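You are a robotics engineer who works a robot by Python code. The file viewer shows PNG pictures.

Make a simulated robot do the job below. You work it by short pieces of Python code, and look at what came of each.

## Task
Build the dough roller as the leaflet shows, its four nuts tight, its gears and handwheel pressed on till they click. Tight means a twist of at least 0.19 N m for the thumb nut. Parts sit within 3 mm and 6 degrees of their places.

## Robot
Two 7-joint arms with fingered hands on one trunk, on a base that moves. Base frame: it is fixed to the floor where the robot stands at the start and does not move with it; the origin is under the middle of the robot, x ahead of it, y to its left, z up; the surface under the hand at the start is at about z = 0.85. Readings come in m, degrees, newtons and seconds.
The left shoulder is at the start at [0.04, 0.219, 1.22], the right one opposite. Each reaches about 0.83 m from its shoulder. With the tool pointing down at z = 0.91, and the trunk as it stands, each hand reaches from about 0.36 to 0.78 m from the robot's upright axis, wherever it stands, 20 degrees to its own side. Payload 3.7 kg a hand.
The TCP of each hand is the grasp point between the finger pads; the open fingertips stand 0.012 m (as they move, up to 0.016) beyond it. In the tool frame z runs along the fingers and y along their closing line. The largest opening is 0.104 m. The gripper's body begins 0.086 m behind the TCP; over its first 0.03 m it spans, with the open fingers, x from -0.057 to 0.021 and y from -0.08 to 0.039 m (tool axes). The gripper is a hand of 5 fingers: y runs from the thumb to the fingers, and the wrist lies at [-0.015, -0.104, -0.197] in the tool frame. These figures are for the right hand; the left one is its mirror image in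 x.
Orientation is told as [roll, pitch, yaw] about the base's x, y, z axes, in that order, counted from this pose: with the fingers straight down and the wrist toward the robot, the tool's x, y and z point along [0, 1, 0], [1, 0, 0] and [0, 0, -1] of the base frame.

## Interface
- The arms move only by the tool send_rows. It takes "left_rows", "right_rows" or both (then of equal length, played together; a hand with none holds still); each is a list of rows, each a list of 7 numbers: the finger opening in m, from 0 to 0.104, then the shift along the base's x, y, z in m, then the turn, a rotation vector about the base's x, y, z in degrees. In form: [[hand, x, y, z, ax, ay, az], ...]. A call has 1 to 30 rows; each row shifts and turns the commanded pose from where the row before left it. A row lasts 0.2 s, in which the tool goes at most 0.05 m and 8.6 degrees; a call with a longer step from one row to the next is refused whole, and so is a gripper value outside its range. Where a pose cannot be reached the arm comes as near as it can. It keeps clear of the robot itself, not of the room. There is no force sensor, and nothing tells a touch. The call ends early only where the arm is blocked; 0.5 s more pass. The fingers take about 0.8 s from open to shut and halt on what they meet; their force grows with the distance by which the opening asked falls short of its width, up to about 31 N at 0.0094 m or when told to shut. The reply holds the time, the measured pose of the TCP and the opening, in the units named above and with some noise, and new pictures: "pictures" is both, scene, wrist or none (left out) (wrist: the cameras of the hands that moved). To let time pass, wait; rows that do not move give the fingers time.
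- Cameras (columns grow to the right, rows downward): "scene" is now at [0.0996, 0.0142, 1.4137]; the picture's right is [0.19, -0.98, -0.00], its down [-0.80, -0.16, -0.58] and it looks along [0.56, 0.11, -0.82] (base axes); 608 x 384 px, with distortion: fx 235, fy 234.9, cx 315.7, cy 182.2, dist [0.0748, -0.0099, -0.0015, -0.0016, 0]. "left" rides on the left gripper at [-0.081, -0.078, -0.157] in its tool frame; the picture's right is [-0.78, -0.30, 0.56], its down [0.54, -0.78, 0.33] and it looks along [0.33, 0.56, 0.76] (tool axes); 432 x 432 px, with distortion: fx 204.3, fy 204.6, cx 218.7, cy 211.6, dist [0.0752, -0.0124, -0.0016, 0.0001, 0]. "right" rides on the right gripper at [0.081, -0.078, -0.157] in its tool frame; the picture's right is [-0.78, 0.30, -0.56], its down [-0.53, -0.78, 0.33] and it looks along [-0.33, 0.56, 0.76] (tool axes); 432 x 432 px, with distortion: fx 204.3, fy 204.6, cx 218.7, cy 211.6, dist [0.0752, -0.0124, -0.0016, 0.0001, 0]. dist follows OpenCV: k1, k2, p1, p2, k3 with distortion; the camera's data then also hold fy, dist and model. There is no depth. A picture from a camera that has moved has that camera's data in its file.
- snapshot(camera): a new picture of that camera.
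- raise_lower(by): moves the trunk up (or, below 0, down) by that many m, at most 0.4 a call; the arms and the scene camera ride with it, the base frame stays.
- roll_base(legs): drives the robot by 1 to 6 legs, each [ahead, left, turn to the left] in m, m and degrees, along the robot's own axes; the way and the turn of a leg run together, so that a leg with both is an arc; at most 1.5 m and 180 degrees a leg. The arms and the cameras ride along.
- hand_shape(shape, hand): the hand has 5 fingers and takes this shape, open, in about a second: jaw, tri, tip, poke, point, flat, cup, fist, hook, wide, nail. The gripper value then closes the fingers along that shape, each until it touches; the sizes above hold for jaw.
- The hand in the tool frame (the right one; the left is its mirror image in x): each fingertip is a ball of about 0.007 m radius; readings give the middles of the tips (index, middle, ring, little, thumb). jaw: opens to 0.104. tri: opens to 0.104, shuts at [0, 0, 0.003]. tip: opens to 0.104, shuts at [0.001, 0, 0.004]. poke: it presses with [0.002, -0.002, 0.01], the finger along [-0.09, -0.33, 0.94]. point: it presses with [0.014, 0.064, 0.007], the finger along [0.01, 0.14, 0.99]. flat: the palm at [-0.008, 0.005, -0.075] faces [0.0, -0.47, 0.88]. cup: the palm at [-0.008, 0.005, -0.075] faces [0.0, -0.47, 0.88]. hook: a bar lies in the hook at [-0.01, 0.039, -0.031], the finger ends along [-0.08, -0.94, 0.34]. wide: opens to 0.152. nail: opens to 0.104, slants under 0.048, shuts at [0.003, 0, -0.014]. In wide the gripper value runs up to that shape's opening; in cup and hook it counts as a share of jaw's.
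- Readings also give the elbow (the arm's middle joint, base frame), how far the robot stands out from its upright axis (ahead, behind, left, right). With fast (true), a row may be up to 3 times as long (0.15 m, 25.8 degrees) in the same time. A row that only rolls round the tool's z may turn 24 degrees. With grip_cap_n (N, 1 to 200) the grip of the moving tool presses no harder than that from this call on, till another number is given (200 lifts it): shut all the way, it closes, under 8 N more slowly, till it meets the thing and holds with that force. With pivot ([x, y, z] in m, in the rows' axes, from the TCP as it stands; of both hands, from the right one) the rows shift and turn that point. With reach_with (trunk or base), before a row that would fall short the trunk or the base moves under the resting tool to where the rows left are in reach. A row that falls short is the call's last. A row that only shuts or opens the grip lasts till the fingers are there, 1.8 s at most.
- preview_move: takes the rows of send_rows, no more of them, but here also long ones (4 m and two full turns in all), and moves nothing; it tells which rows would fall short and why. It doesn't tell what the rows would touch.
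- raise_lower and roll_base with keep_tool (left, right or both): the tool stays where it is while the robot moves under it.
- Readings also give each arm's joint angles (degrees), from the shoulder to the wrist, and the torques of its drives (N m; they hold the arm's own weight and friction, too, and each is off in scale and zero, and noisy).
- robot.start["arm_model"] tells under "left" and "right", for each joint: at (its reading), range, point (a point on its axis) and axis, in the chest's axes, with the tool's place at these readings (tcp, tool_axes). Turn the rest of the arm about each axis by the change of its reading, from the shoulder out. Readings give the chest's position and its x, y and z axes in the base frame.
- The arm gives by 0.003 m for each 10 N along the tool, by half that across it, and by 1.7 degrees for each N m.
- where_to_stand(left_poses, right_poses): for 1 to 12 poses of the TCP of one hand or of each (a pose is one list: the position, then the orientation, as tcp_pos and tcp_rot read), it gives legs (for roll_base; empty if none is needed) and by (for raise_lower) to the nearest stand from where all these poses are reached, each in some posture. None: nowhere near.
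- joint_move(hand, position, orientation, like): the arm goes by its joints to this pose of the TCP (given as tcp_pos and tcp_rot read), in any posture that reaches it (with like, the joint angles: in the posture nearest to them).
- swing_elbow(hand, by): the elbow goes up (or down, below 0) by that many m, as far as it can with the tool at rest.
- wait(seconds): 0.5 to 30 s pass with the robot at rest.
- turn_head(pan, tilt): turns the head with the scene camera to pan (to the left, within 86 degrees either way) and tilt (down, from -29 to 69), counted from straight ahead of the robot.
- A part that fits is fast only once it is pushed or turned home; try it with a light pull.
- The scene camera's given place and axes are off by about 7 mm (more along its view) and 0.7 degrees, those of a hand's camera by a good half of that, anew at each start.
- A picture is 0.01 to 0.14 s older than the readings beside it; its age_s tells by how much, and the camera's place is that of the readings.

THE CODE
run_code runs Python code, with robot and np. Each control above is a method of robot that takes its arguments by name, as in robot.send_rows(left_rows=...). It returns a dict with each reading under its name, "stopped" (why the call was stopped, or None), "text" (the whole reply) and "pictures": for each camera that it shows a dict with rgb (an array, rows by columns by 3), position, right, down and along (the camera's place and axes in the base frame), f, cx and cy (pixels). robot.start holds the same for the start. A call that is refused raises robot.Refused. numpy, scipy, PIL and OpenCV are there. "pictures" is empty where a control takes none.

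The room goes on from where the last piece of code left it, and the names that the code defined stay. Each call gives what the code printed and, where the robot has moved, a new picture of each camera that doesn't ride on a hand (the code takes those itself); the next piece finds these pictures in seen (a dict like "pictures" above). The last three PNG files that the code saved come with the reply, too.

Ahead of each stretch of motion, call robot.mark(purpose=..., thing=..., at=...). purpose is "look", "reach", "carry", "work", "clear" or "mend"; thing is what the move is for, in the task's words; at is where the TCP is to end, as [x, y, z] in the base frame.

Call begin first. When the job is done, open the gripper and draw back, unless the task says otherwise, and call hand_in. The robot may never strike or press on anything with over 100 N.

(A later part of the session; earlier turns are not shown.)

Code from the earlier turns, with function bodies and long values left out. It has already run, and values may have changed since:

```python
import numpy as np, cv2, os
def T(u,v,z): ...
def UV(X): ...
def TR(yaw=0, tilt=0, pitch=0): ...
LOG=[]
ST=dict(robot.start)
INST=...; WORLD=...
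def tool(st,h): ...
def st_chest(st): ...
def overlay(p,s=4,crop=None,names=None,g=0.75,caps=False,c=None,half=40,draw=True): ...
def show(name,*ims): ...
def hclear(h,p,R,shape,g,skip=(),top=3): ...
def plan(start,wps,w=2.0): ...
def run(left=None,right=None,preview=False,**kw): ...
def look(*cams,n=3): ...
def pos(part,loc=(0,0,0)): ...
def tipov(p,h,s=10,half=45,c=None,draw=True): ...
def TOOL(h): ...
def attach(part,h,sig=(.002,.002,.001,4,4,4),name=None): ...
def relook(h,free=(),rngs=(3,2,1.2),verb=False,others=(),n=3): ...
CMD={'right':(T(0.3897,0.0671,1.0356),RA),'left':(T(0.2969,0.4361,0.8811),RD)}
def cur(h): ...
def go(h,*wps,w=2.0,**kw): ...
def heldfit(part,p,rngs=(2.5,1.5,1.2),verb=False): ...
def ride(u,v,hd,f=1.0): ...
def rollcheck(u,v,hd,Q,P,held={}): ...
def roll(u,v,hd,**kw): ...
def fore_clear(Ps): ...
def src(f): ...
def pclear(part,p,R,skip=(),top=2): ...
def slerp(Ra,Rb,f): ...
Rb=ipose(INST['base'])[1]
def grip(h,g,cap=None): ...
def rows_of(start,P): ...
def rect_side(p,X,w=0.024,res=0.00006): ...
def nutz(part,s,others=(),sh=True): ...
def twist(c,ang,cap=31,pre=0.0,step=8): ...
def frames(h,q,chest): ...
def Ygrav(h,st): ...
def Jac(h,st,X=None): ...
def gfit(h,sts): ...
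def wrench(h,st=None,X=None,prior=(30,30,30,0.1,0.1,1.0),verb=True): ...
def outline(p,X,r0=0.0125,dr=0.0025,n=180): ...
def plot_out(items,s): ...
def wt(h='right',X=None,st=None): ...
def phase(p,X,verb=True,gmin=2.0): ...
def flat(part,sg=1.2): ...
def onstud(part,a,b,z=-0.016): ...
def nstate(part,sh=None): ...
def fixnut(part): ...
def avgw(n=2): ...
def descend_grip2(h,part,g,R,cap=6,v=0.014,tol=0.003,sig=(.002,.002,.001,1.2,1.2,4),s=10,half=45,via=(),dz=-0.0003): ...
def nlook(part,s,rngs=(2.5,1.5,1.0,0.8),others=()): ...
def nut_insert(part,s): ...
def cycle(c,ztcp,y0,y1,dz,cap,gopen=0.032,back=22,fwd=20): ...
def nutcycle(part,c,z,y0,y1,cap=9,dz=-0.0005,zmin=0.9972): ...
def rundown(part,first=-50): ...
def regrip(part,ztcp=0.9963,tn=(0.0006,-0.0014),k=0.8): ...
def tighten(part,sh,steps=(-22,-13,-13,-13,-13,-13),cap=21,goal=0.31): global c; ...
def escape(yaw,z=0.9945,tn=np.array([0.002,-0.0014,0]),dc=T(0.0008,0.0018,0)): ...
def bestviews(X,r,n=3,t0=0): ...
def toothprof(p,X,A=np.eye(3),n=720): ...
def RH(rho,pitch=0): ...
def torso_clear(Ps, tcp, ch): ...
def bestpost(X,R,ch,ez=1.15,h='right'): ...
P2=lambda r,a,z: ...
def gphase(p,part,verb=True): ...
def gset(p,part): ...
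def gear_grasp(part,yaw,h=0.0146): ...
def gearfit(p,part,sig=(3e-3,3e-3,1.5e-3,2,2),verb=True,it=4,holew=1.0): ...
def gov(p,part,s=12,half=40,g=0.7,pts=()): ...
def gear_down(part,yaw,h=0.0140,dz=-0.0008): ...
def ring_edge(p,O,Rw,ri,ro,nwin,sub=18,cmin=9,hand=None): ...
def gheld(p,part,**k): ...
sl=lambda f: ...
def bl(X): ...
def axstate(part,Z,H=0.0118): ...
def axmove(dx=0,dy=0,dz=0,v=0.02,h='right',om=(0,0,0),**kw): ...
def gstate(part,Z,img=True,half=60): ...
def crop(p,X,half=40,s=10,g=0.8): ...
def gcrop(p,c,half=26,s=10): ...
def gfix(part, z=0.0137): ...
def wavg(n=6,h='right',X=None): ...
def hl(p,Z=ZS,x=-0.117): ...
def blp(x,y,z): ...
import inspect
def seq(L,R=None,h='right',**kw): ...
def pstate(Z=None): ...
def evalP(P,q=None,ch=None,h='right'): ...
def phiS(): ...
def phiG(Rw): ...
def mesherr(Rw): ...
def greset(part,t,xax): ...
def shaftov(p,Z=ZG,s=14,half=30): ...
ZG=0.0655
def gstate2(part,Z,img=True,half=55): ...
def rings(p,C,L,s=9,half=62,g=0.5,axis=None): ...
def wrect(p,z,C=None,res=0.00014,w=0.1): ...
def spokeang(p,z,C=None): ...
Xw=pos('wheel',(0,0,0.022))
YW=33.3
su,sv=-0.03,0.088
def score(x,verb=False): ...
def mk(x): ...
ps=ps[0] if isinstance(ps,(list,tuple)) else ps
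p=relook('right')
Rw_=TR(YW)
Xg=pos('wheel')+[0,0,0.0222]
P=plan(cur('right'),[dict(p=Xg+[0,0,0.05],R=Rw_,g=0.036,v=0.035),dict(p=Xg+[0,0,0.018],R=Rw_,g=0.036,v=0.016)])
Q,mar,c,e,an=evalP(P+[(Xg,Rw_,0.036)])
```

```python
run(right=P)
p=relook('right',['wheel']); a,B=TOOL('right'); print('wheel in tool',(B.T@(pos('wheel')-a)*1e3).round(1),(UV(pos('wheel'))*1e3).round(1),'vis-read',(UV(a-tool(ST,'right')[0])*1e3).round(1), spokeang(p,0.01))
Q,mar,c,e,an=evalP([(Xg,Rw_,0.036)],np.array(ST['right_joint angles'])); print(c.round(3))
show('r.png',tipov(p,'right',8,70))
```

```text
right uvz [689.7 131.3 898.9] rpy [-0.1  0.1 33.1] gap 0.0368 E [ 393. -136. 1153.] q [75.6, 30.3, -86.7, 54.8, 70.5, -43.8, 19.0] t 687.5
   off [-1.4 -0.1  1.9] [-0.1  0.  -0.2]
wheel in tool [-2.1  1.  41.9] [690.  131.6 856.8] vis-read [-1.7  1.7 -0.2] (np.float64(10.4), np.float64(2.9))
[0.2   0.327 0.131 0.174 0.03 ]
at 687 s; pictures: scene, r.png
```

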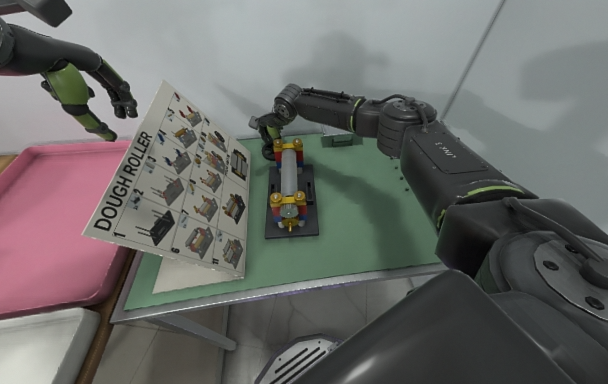

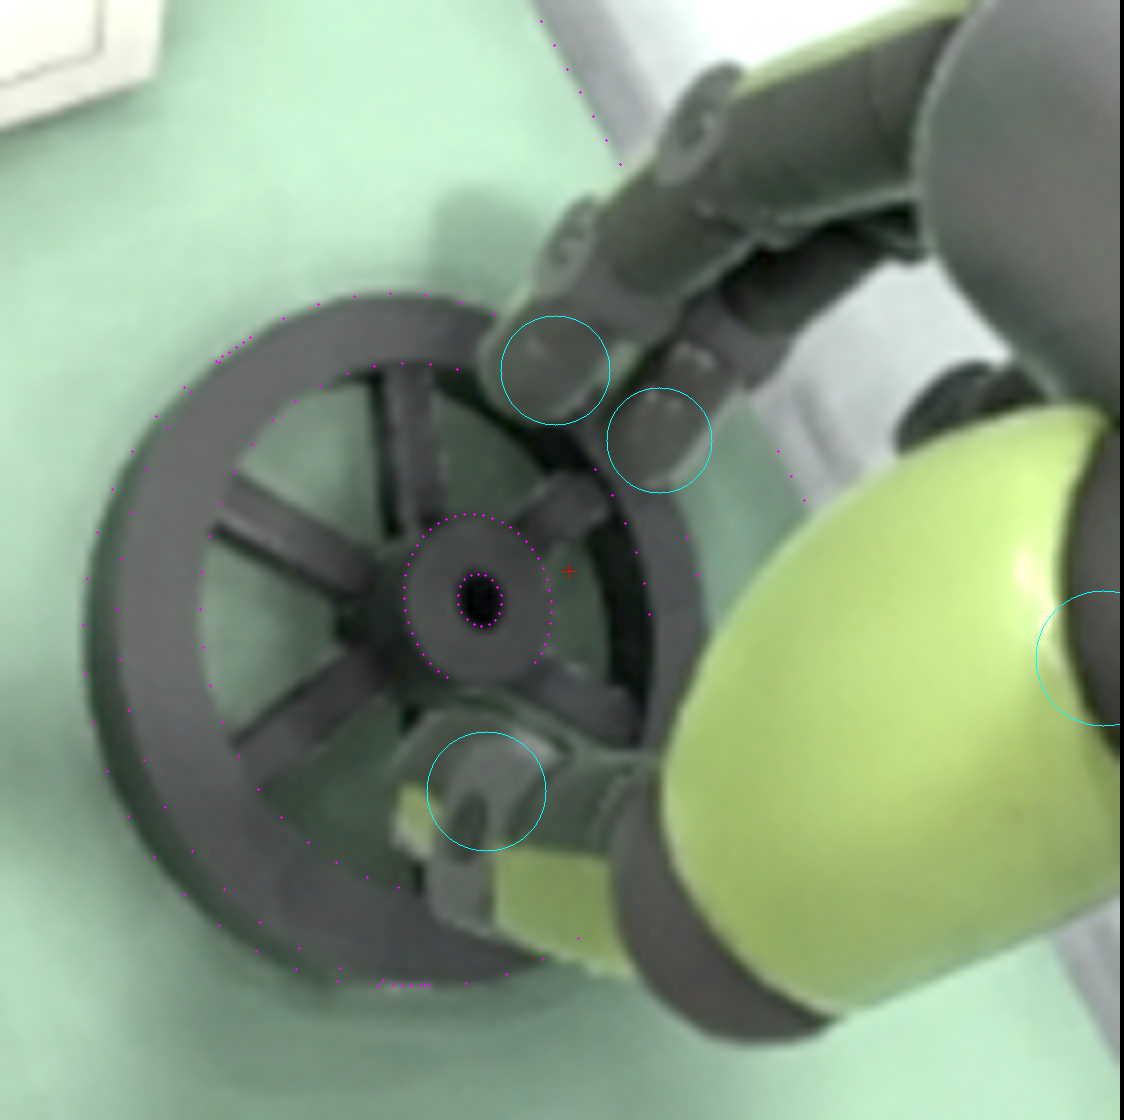

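```python
p0,R0=CMD['right']; d=R0@np.array([-0.0018,0.0008,0])
run(right=[(p0+d+[0,0,-0.005],R0,0.032),(p0+d+[0,0,-0.012],R0,0.032),(p0+d+[0,0,-0.0168],R0,0.032),(p0+d+[0,0,-0.0192],R0,0.032)])
p=relook('right',['wheel']); a,B=TOOL('right'); print('wheel in tool',(B.T@(pos('wheel')-a)*1e3).round(1),(UV(pos('wheel'))*1e3).round(1),'vis-read',(UV(a-tool(ST,'right')[0])*1e3).round(1)); wt(); print(ST['right_fingertips'])
show('r.png',tipov(p,'right',8,70))
```

```text
right uvz [691.5 130.  879.9] rpy [-0.1 -0.1 33.1] gap 0.0333 E [ 393. -130. 1147.] q [73.7, 29.1, -86.3, 52.0, 70.6, -41.8, 17.4] t 688.5
   off [-1.3 -0.3  2.1] [-0.  -0.1 -0.2]
wheel in tool [ 0.5 -0.1 23.6] [689.7 131.5 856.8] vis-read [-1.4  1.1  0.5]
   F tool [1.  1.4 4.1] Mz -0.048
[[0.0095, 0.0232, 0.0042], [-0.0093, 0.023, 0.0033], [-0.0256, -0.0074, -0.0562], [-0.0365, -0.009, -0.0621], [0.0, -0.0237, 0.0034]]
at 689 s; pictures: scene, r.png
```

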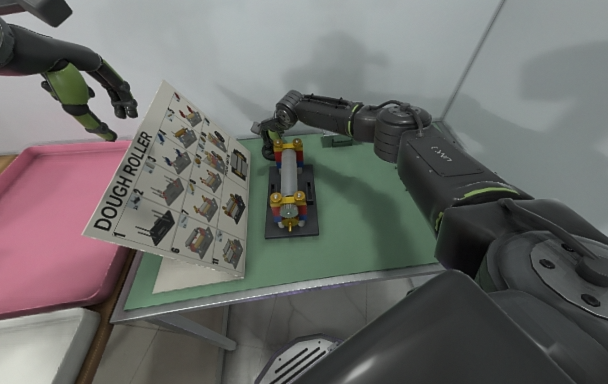

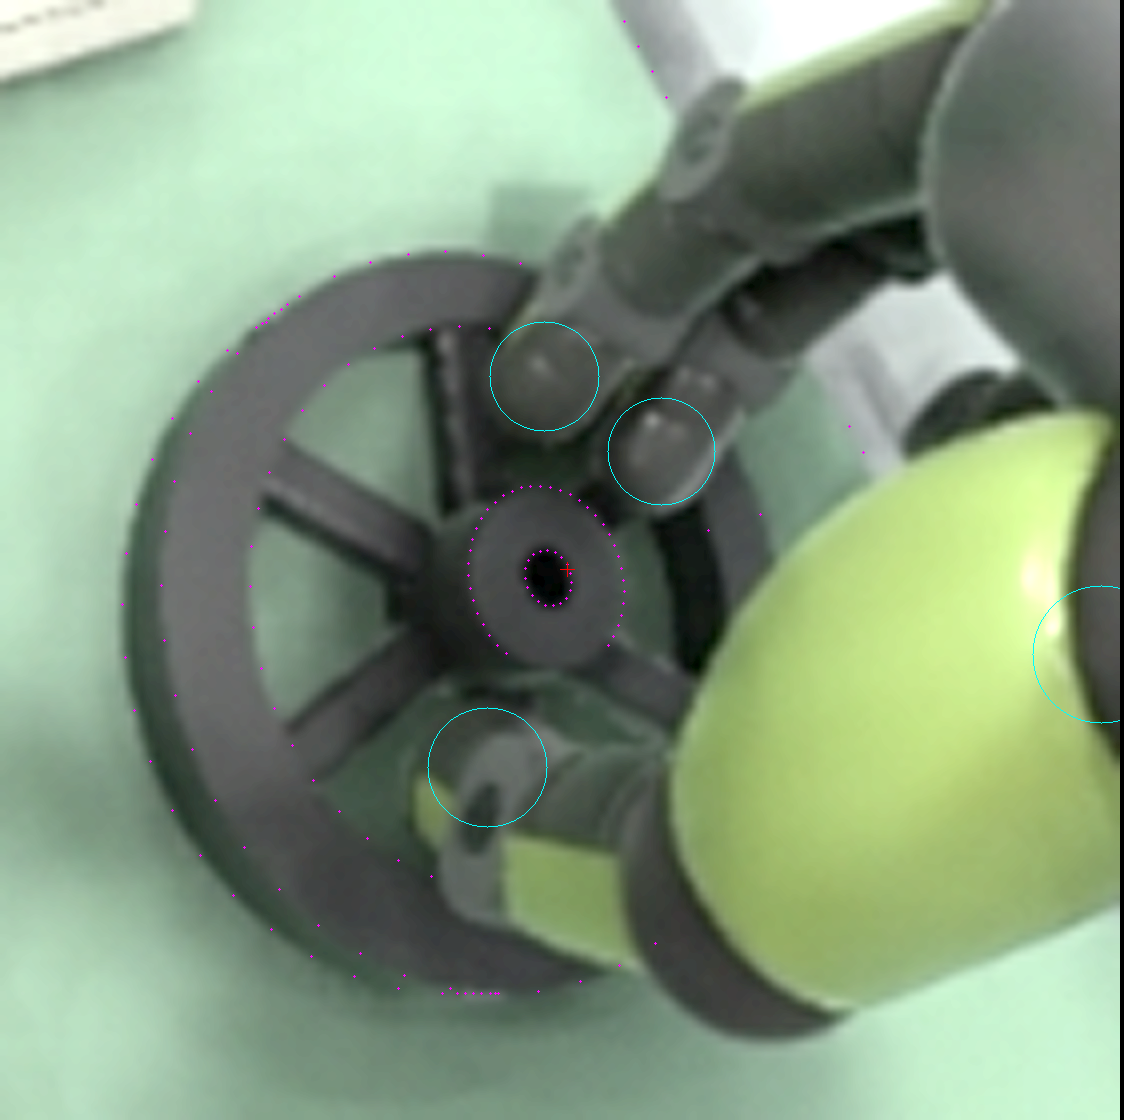

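```python
for L in LOG[-5:]:
    print(L['t'],(UV(tool(L,'right')[0])*1e3).round(1),end=' '); wt(st=L)
```

```text
678.0 [366.9  99.4 923.6]    F tool [-0.8  2.2  2.7] Mz -0.226
683.5 [ 569.4  140.1 1051.8]    F tool [-0.   0.6  0.8] Mz -0.057
685.5 [ 692.6  132.6 1050.6]    F tool [-0.2  0.2  1.4] Mz -0.061
687.5 [689.7 131.3 898.9]    F tool [-0.1  0.8  1.6] Mz -0.068
688.5 [691.5 130.  879.9]    F tool [1.  1.4 4.1] Mz -0.048
at 689 s; pictures: none, as the robot has not moved
```

```python
grip('right',0,14); wt()
p=relook('right',['wheel']); a,B=TOOL('right'); print('wheel in tool',(B.T@(pos('wheel')-a)*1e3).round(1),(UV(pos('wheel'))*1e3).round(1))
show('r.png',tipov(p,'right',8,70))
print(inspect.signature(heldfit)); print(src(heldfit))
```

```text
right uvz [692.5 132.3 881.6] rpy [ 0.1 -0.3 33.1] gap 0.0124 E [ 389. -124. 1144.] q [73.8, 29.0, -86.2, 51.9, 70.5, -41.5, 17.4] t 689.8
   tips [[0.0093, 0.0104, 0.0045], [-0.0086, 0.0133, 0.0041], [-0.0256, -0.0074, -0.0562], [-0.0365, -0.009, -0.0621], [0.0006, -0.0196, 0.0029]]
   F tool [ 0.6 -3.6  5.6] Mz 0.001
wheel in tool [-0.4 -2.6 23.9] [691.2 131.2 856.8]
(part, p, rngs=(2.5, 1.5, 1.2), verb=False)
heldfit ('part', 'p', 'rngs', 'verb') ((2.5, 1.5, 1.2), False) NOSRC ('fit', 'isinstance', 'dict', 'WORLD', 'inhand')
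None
at 690 s; pictures: scene, r.png
```

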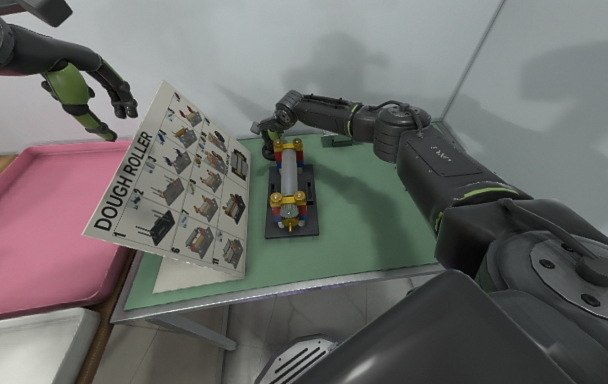

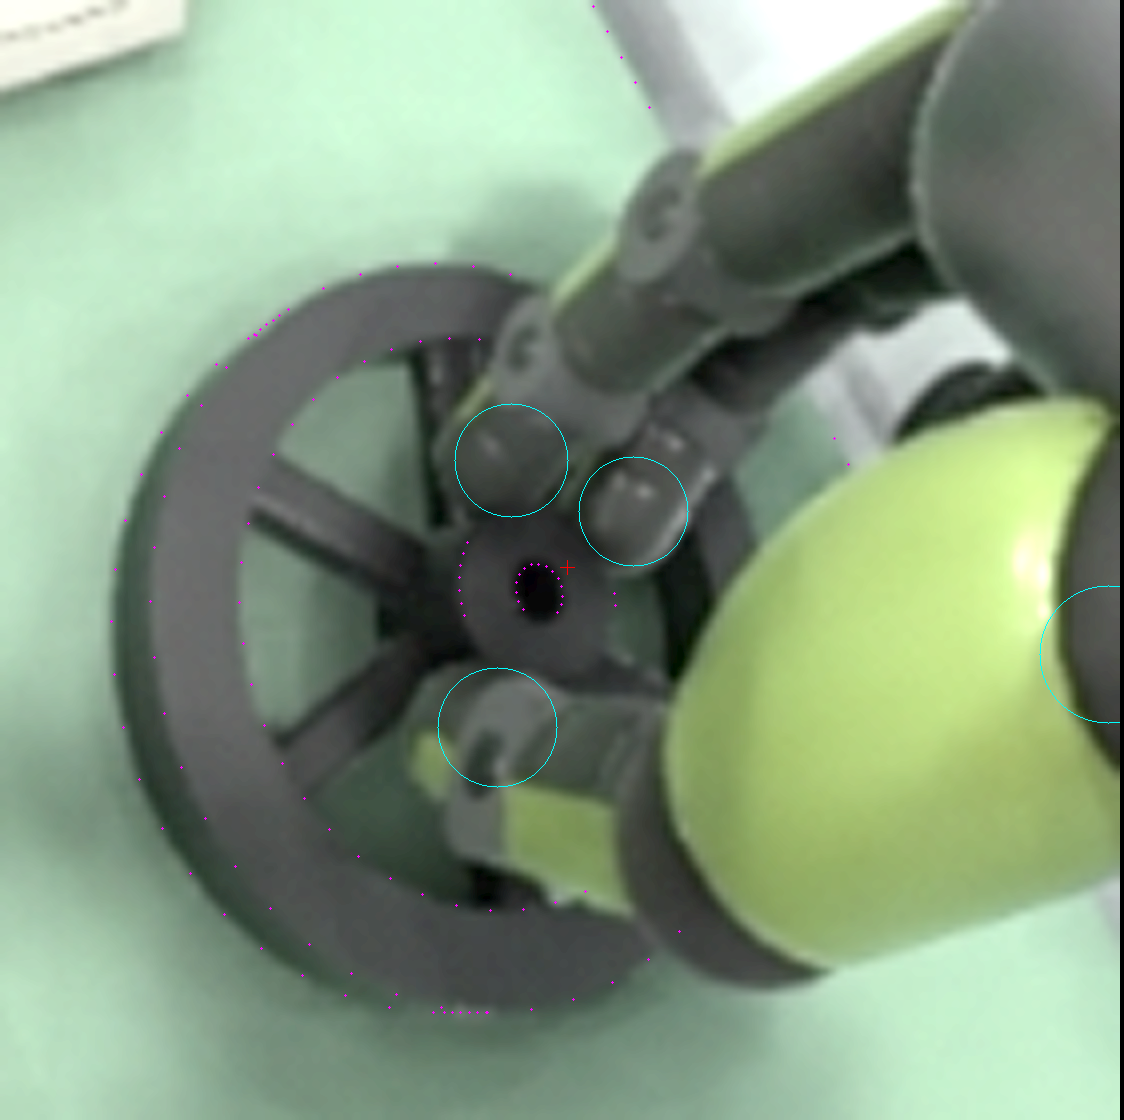

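```python
attach('wheel','right')
robot.mark(purpose='carry',thing='handwheel',at=[float(x) for x in blp(-145,0,65.5)])
p0,R0=CMD['right']
run(right=[(p0+[0,0,z_],R0,0) for z_ in (0.003,0.007,0.012,0.018)])
wt(); print(ST['right_fingertips'])
p=relook('right'); heldfit('wheel',p)
show('r.png',tipov(p,'right',8,70))
```

```text
right uvz [691.2 130.1 896.7] rpy [ 0.   0.1 33.2] gap 0.0111 E [ 395. -132. 1151.] q [75.0, 30.1, -85.7, 53.9, 70.5, -43.8, 17.9] t 691.1
   off [-1.5 -0.2  0.9] [-0.1  0.1 -0.1]
   F tool [0.2 0.1 0.1] Mz 0.067
[[0.0079, 0.0086, 0.0041], [-0.0093, 0.0114, 0.0041], [-0.0246, -0.0063, -0.0634], [-0.0357, -0.0069, -0.0691], [0.0004, -0.018, 0.0027]]
wheel in tool [-0.77 -2.4  23.71] z axis [-0.027 -0.005 -1.   ] x axis [-0.546  0.838  0.011]
at 691 s; pictures: scene, r.png
```

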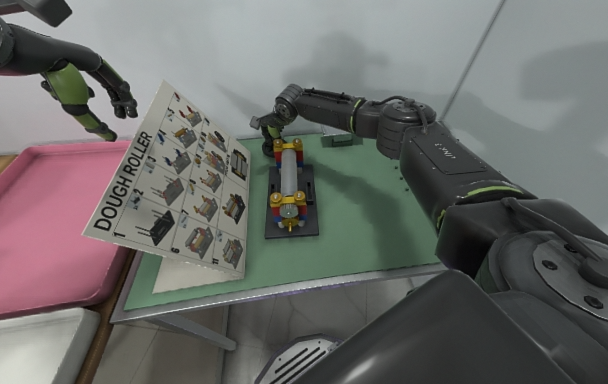

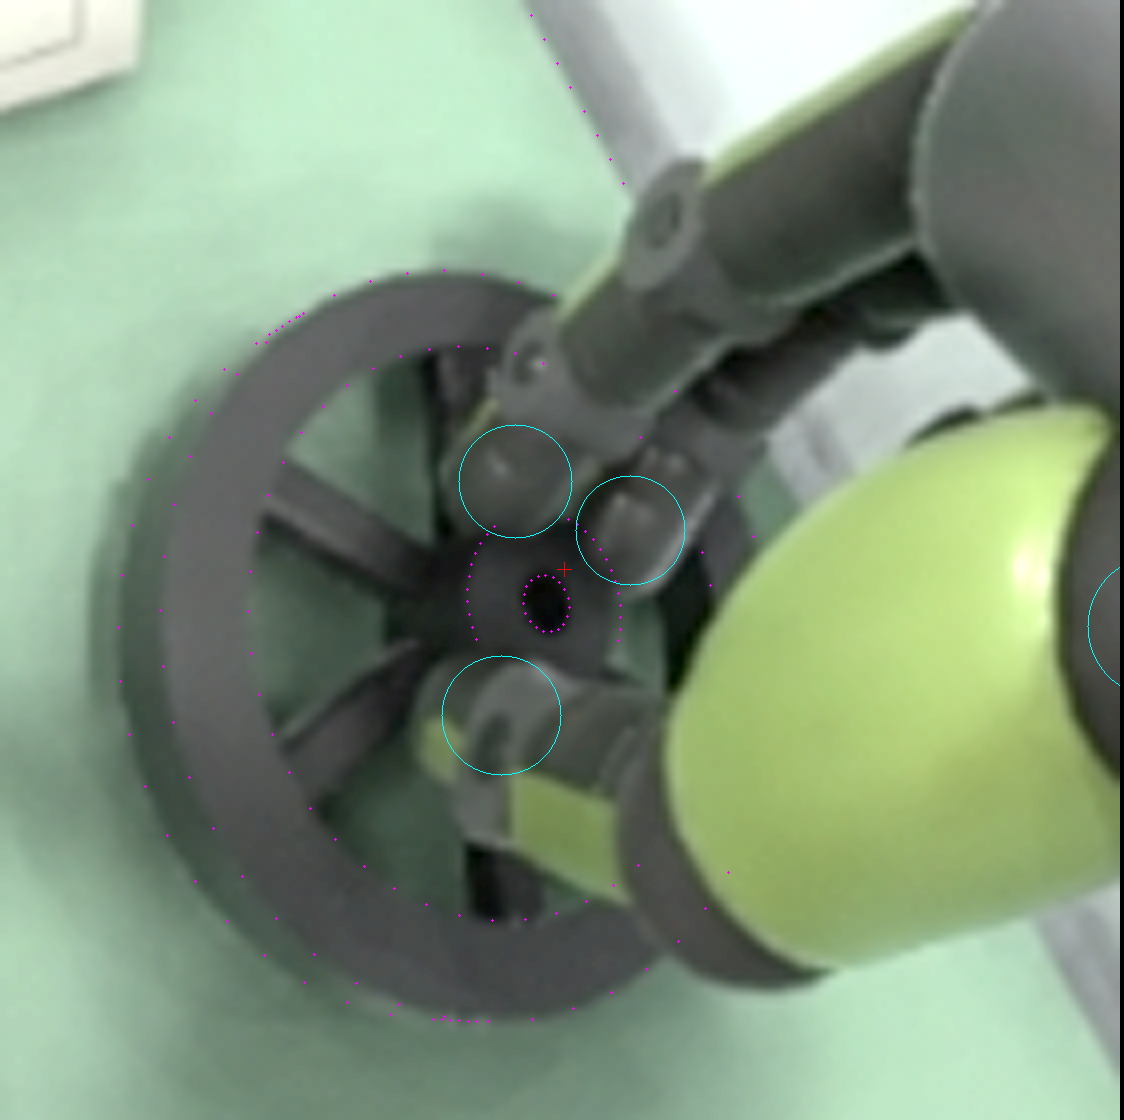

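```python
pw1=p
p0,R0=CMD['right']
go('right',dict(p=p0+[0,0,0.035],R=R0,v=0.015))
wt(); print(ST['right_fingertips'])
p=relook('right'); heldfit('wheel',p); pw2=p
def rawcrop(p,x0,y0,x1,y1,s=7,g=0.6): return overlay(p,s,crop=(x0,y0,x1,y1),draw=False,g=g)
show('r.png',rawcrop(pw1,150,200,270,320),rawcrop(p,150,200,270,320))
```

```text
right uvz [690.8 129.3 932. ] rpy [ 0.   0.  33.1] gap 0.0106 E [ 399. -141. 1170.] q [79.3, 31.9, -87.1, 57.6, 72.0, -47.1, 19.5] t 692.4
   off [-2.  -1.   1.2] [ 0.  -0.  -0.2]
   F tool [-0.2  0.   0. ] Mz 0.054
[[0.0094, 0.0095, 0.0037], [-0.0093, 0.0114, 0.0041], [-0.0253, -0.0041, -0.0658], [-0.0361, -0.0054, -0.0704], [-0.0001, -0.0171, 0.0025]]
wheel in tool [-0.41 -2.11 23.83] z axis [-0.033 -0.003 -0.999] x axis [-0.546  0.838  0.016]
at 692 s; pictures: scene, r.png
```

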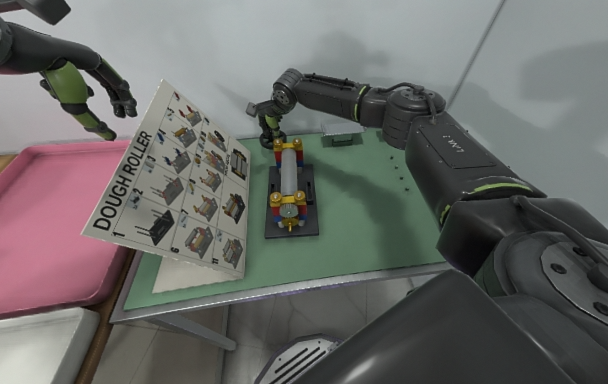

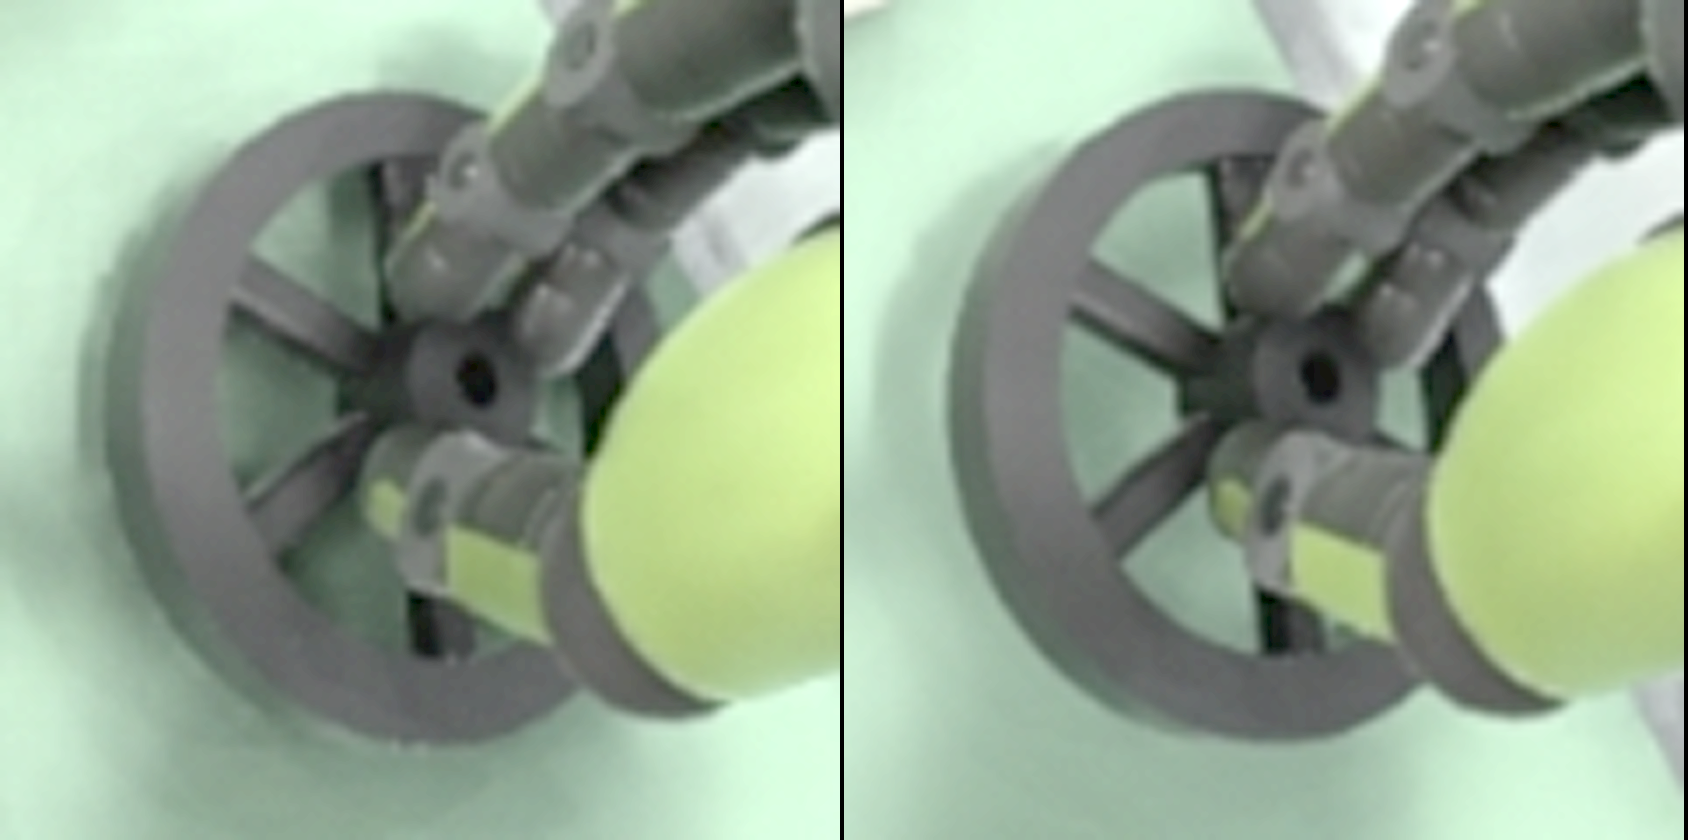

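```python
I=INST[WORLD['wheel']]; q0=np.array(ST['right_joint angles']); CH=st_chest(ST); p0,Rw_=CMD['right']
ru,rv_=-0.172,0.097
F,Rr=ride(ru,rv_,21.4); chR=(F(CH[0]),Rr@CH[1])
RW=RH(-57); Xe=blp(-151,0,65.5)-RW@I['t']+Rb@np.array([0,0.0025,0.0015]); print((bl(Xe)*1e3).round(1))
def clr(P): return min(hclear('right',p_,R_,'tri',0.012,skip=('wheel',),top=1)[0] for p_,R_,g_ in P),min(pclear('wheel',p_,R_,(),1)[0] for p_,R_,g_ in P)
XA=T(0.60,-0.075,1.0); RA=slerp(Rw_,RW,0.2)
PA=plan(cur('right'),[dict(p=T(0.688,0.115,0.985),R=Rw_,v=0.022),dict(p=T(0.665,0.0,1.01),R=slerp(Rw_,RW,0.1),v=0.03),dict(p=XA,R=RA,v=0.03)])
QA,mar,c,e,an=evalP(PA); print(len(PA),mar.round(0),(c*1e3).round(0),e,an,clr(PA))
for p_,R_,g_ in PA: print((UV(p_)*1e3).round(0),hclear('right',p_,R_,'tri',0.012,skip=('wheel',),top=1),pclear('wheel',p_,R_,(),1))
stB=(F(XA),Rr@RA,0); print((UV(stB[0])*1e3).round(0))
def mkB(stB): return plan(stB,[dict(p=T(0.375,-0.075,0.965),R=slerp(Rw_,RW,0.65),v=0.03),dict(p=blp(-176,-85,82),R=slerp(Rw_,RW,0.93),v=0.03),dict(p=Xe+Rb@np.array([-0.003,-0.012,0.002]),R=RW,v=0.025),dict(p=Xe,R=RW,v=0.01)])
PB=mkB(stB); QB,mar,c,e,an=evalP(PB,QA[-1],chR); print(len(PB),mar.round(0),(c*1e3).round(0),e,an,QB[-1].round(0))
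for p_,R_,g_ in PB: print((bl(p_)*1e3).round(0),hclear('right',p_,R_,'tri',0.012,skip=('wheel',),top=1),pclear('wheel',p_,R_,(),1))
```

```text
[-174.8    4.    65.5]
12 [ 84.  54.  58.  39.  90.  62. 154.] [231. 113. 130. 231.  84.] 2.8940767355152384e-08 7.202928278412459e-06 ((46.7, 'wallB', 'lit1'), (46.3, 'nutB'))
[692. 129. 936.] [(46.7, 'wallB', 'lit1')] [(53.2, 'wallB')]
[691. 124. 951.] [(48.1, 'wallB', 'lit1')] [(54.5, 'wallB')]
[689. 118. 972.] [(50.1, 'wallB', 'lit1')] [(56.5, 'wallB')]
[685. 102. 986.] [(54.4, 'wallB', 'lit1')] [(54.0, 'nutD')]
[680.  75. 994.] [(61.1, 'wallB', 'lit1')] [(51.6, 'silver')]
[ 674.   47. 1000.] [(68.3, 'nutB', 'thb1')] [(46.3, 'nutB')]
[ 668.   18. 1006.] [(76.4, 'nutB', 'thb2')] [(48.8, 'nutB')]
[ 657.   -8. 1008.] [(71.1, 'tray1', 'mid2')] [(51.1, 'cap1')]
[ 639.  -30. 1006.] [(66.6, 'tray1', 'mid2')] [(53.2, 'tray1')]
[ 619.  -53. 1003.] [(71.9, 'tray1', 'mid2')] [(51.5, 'tray1')]
[ 605.  -69. 1001.] [(81.9, 'tray1', 'mid2')] [(56.5, 'tray1')]
[ 600.  -75. 1000.] [(84.4, 'nutB', 'ix1')] [(59.8, 'tray1')]
[ 461.  -65. 1000.]
18 [ 86.  64.  35.   6. 104.  34. 160.] [240.  90. 399. 133. 198.] 2.5383715277092045e-08 2.77532653627235e-06 [  58.   46. -110.  127.  -28.  -81.  -12.]
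[ -15. -156.  142.] [(101.3, 'silver', 'ix1')] [(95.5, 'base')]
[ -24. -158.  138.] [(94.5, 'nutA', 'ix1')] [(93.6, 'base')]
[ -36. -160.  133.] [(82.9, 'nutA', 'ix1')] [(91.7, 'table')]
[ -47. -162.  129.] [(74.6, 'nutA', 'ix1')] [(84.4, 'table')]
[ -59. -165.  124.] [(71.2, 'nutA', 'ix1')] [(77.7, 'table')]
[ -71. -167.  119.] [(72.7, 'cap2', 'ix1')] [(71.4, 'table')]
[ -83. -169.  114.] [(75.9, 'cap2', 'ix1')] [(65.7, 'table')]
[ -96. -167.  109.] [(74.7, 'cap2', 'mid1')] [(60.3, 'table')]
[-112. -154.  103.] [(65.9, 'red1', 'mid1')] [(54.8, 'table')]
[-130. -135.   97.] [(60.2, 'red1', 'mid1')] [(49.6, 'table')]
[-148. -116.   91.] [(63.8, 'red1', 'mid2')] [(41.2, 'red1')]
[-165.  -96.   85.] [(55.7, 'table', 'ix1')] [(37.4, 'red1')]
[-175.  -74.   80.] [(47.3, 'table', 'ix1')] [(32.6, 'gold')]
[-177.  -50.   75.] [(39.6, 'gold', 'mid2')] [(13.9, 'gold')]
[-177.  -26.   71.] [(28.4, 'gold', 'mid2')] [(14.3, 'gold')]
[-177.   -7.   67.] [(27.3, 'gold', 'mid2')] [(15.3, 'gold')]
[-175.    2.   66.] [(28.0, 'gold', 'mid2')] [(13.0, 'gold')]
[-175.    4.   66.] [(27.4, 'gold', 'thb2')] [(12.4, 'gold')]
at 692 s; pictures: none, as the robot has not moved
```

```python
run(right=PA,preview=True); run(right=PA)
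ch=rollcheck(ru,rv_,21.4,dict(left=np.array(ST['left_joint angles']),right=np.array(ST['right_joint angles'])),dict(left=cur('left'),right=cur('right')))
p=relook('right'); heldfit('wheel',p); pw3=p
show('a.png',overlay(p,3))
```

```text
12 rows: every row is in reach
right uvz [ 598.   -75.  1000.6] rpy [-19.6  -1.1  47. ] gap 0.0106 E [ 293. -343. 1211.] q [81.6, 74.0, -86.1, 105.8, 61.3, -51.3, 9.6] t 695.7
   off [-2.  -0.   0.6] [-0.1 -0.2  0.1]
l [ 424.  334. 1193.] [216. 758. 423. 305.] [(68.3, 'leaflet', 'mid2')] r [ 595.  -75. 1002.] [414. 111. 260. 289.] [(83.3, 'nutB', 'ix1')]
l [ 396.  336. 1193.] [220. 760. 450. 304.] [(67.6, 'leaflet', 'mid2')] r [ 567.  -73. 1002.] [413. 113. 288. 289.] [(74.1, 'nutB', 'ix1')]
l [ 368.  338. 1193.] [225. 762. 478. 303.] [(66.9, 'leaflet', 'mid2')] r [ 539.  -71. 1002.] [411. 115. 315. 289.] [(72.7, 'nutB', 'ix1')]
l [ 341.  340. 1193.] [231. 764. 506. 302.] [(66.2, 'leaflet', 'mid2')] r [ 511.  -69. 1002.] [409. 117. 343. 289.] [(79.1, 'nutB', 'ix1')]
l [ 313.  342. 1193.] [238. 766. 534. 301.] [(65.6, 'leaflet', 'mid2')] r [ 483.  -67. 1002.] [408. 119. 371. 289.] [(92.3, 'nutB', 'ix1')]
l [ 285.  344. 1193.] [246. 768. 562. 300.] [(65.0, 'leaflet', 'mid2')] r [ 455.  -65. 1002.] [406. 121. 399. 289.] [(100.5, 'silver', 'ix1')]
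wheel in tool [-1.1  -2.13 23.91] z axis [ 0.015  0.012 -1.   ] x axis [-0.546  0.838  0.002]
at 696 s; pictures: scene, a.png
```

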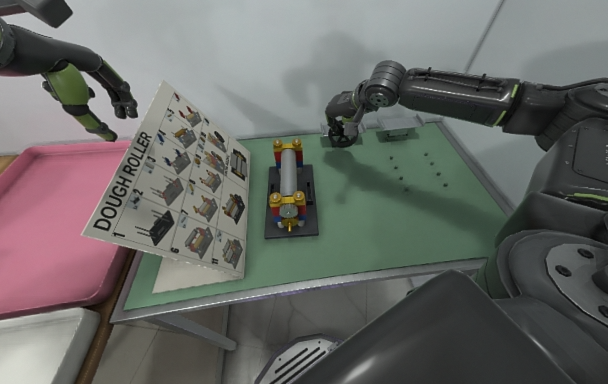

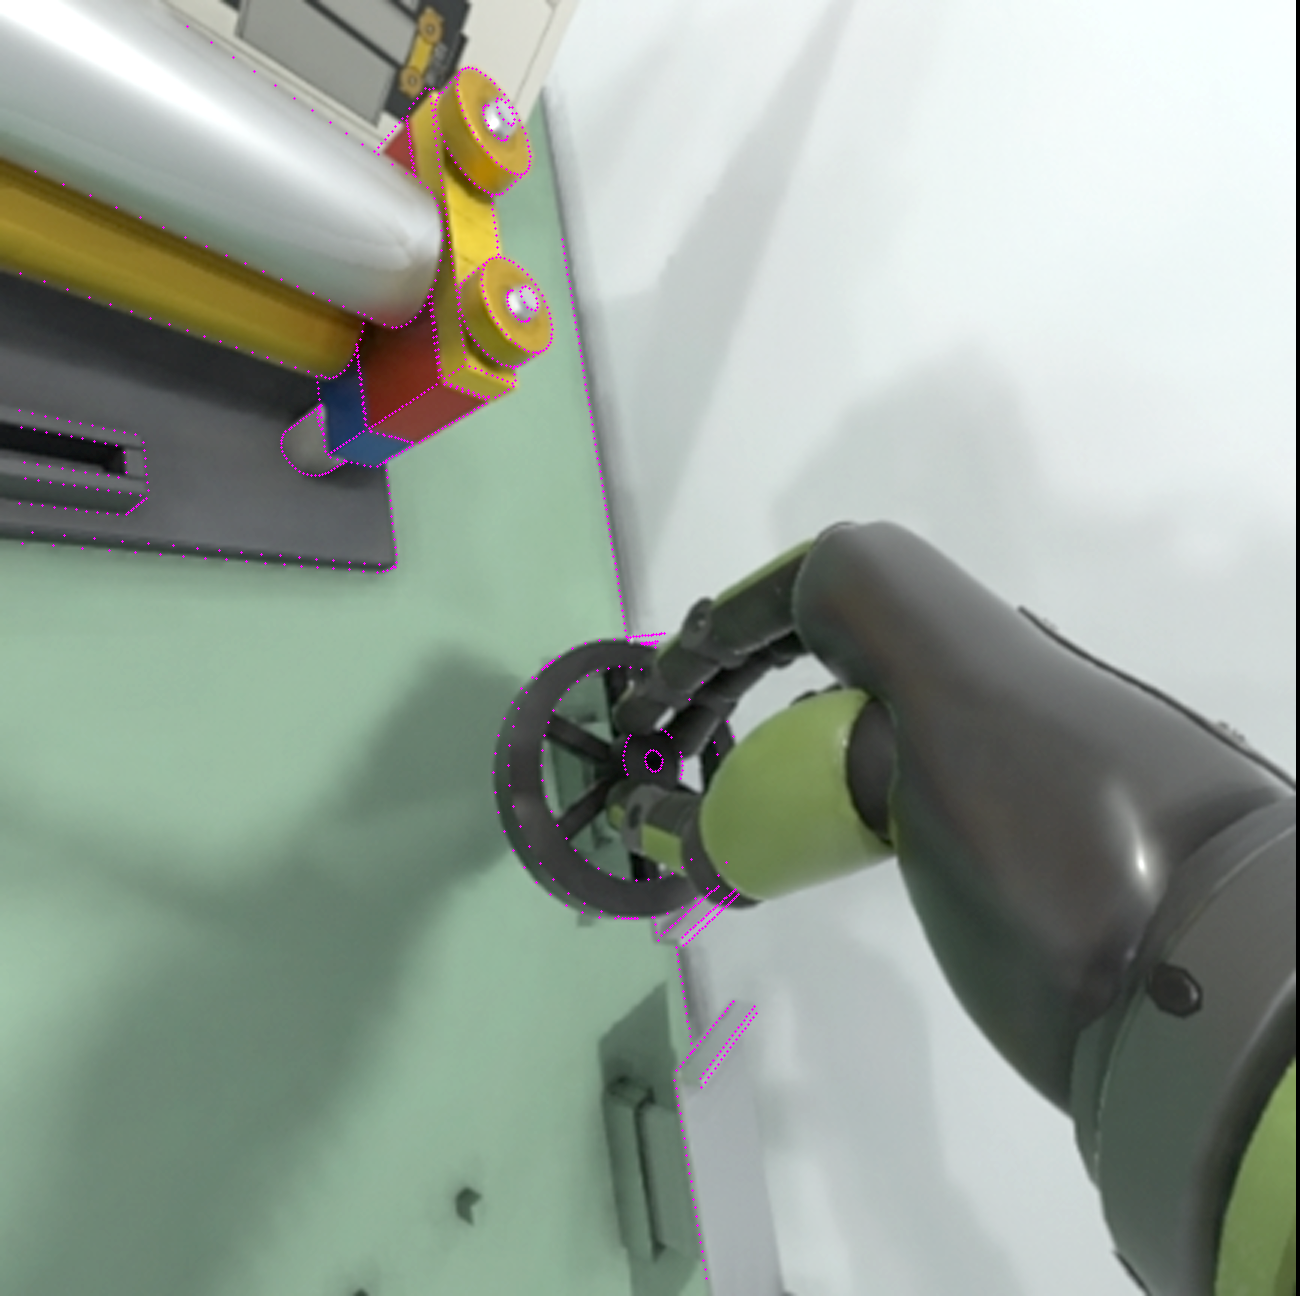

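```python
r=roll(ru,rv_,21.4)
q0=np.array(ST['right_joint angles']); CH=st_chest(ST)
Xe=blp(-155,0,65.5)-RW@I['t']+Rb@np.array([0,0.0025,0.0015])
def mkB(stB): return plan(stB,[dict(p=T(0.375,-0.075,0.965),R=slerp(Rw_,RW,0.65),v=0.03),dict(p=blp(-179,-85,82),R=slerp(Rw_,RW,0.93),v=0.03),dict(p=Xe+Rb@np.array([-0.002,-0.012,0.002]),R=RW,v=0.025),dict(p=Xe,R=RW,v=0.01)])
PB=mkB(cur('right')); QB,mar,c,e,an=evalP(PB); print(len(PB),mar.round(0),(c*1e3).round(0),e,an,QB[-1].round(0),clr(PB))
run(right=PB,preview=True)
p=relook('right'); heldfit('wheel',p)
```

```text
left uvz [ 285.3  345.9 1193. ] rpy [-0.1 -0.1 -3.1] gap 0.0406 E [ -45.  552. 1353.] q [118.6, 32.8, -97.1, 97.5, 90.2, -67.1, 43.6] t 697.5
right uvz [ 457.8  -62.5 1002.2] rpy [-19.5  -1.2  47.1] gap 0.0105 E [ 153. -331. 1211.] q [81.6, 74.1, -86.0, 105.9, 61.2, -51.3, 9.7] t 697.5
robot [-175.  102.    0.] 21.8 []
18 [ 89.  64.  38.   6. 104.  35. 158.] [242.  90. 402. 134. 198.] 1.8726468027494268e-08 2.5719395231439437e-06 [  56.   46. -108.  127.  -29.  -80.  -14.] ((28.0, 'table', 'ix1'), (16.4, 'gold'))
18 rows: every row is in reach
wheel in tool [-1.03 -2.37 24.15] z axis [ 0.026  0.001 -1.   ] x axis [-0.546  0.837 -0.013]
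at 698 s; pictures: scene
```

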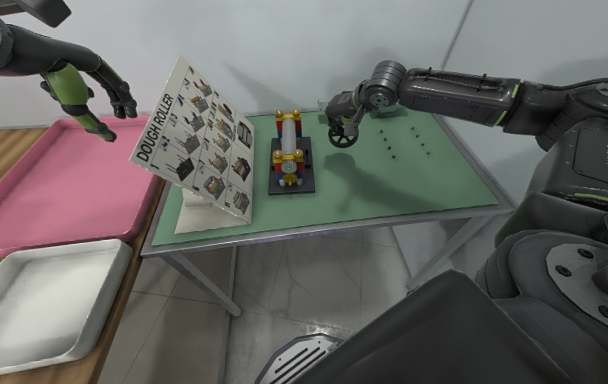

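```python
run(right=PB)
p=relook('right'); heldfit('wheel',p,rngs=(4,2.5,1.5,1.2)); axstate('wheel',ZG); wt(); print(ST['right_fingertips'],(bl(tool(ST,'right')[0])*1e3).round(1),(bl(TOOL('right')[0])*1e3).round(1)); pw4=p
show('a.png',overlay(p,3)); show('b.png',overlay(p,8,crop=(140,190,280,330),g=0.6))
```

```text
right uvz [304.7 104.1 921.2] rpy [-90.   32.8  86.3] gap 0.013 E [ 195. -225. 1084.] q [53.9, 46.6, -106.5, 127.6, -30.3, -80.1, -14.6] t 702.1
   off [ 0.5 -1.  -0.5] [0.2 0.  0. ]
wheel in tool [-1.82 -2.32 23.85] z axis [ 0.03   0.023 -0.999] x axis [-0.546  0.838  0.003]
   inner face x -155.84  off y 2.18 z 1.08  tilt yaw -0.2 pitch 2.0
   F tool [-1.4  0.8  1.4] Mz -0.131
[[0.0094, 0.0095, 0.0037], [-0.01, 0.0108, 0.0027], [-0.0253, -0.0041, -0.0658], [-0.0361, -0.0054, -0.0704], [-0.0007, -0.0167, 0.0015]] [-178.3    2.8   64.4] [-179.7    3.2   63.9]
at 702 s; pictures: scene, a.png, b.png
```

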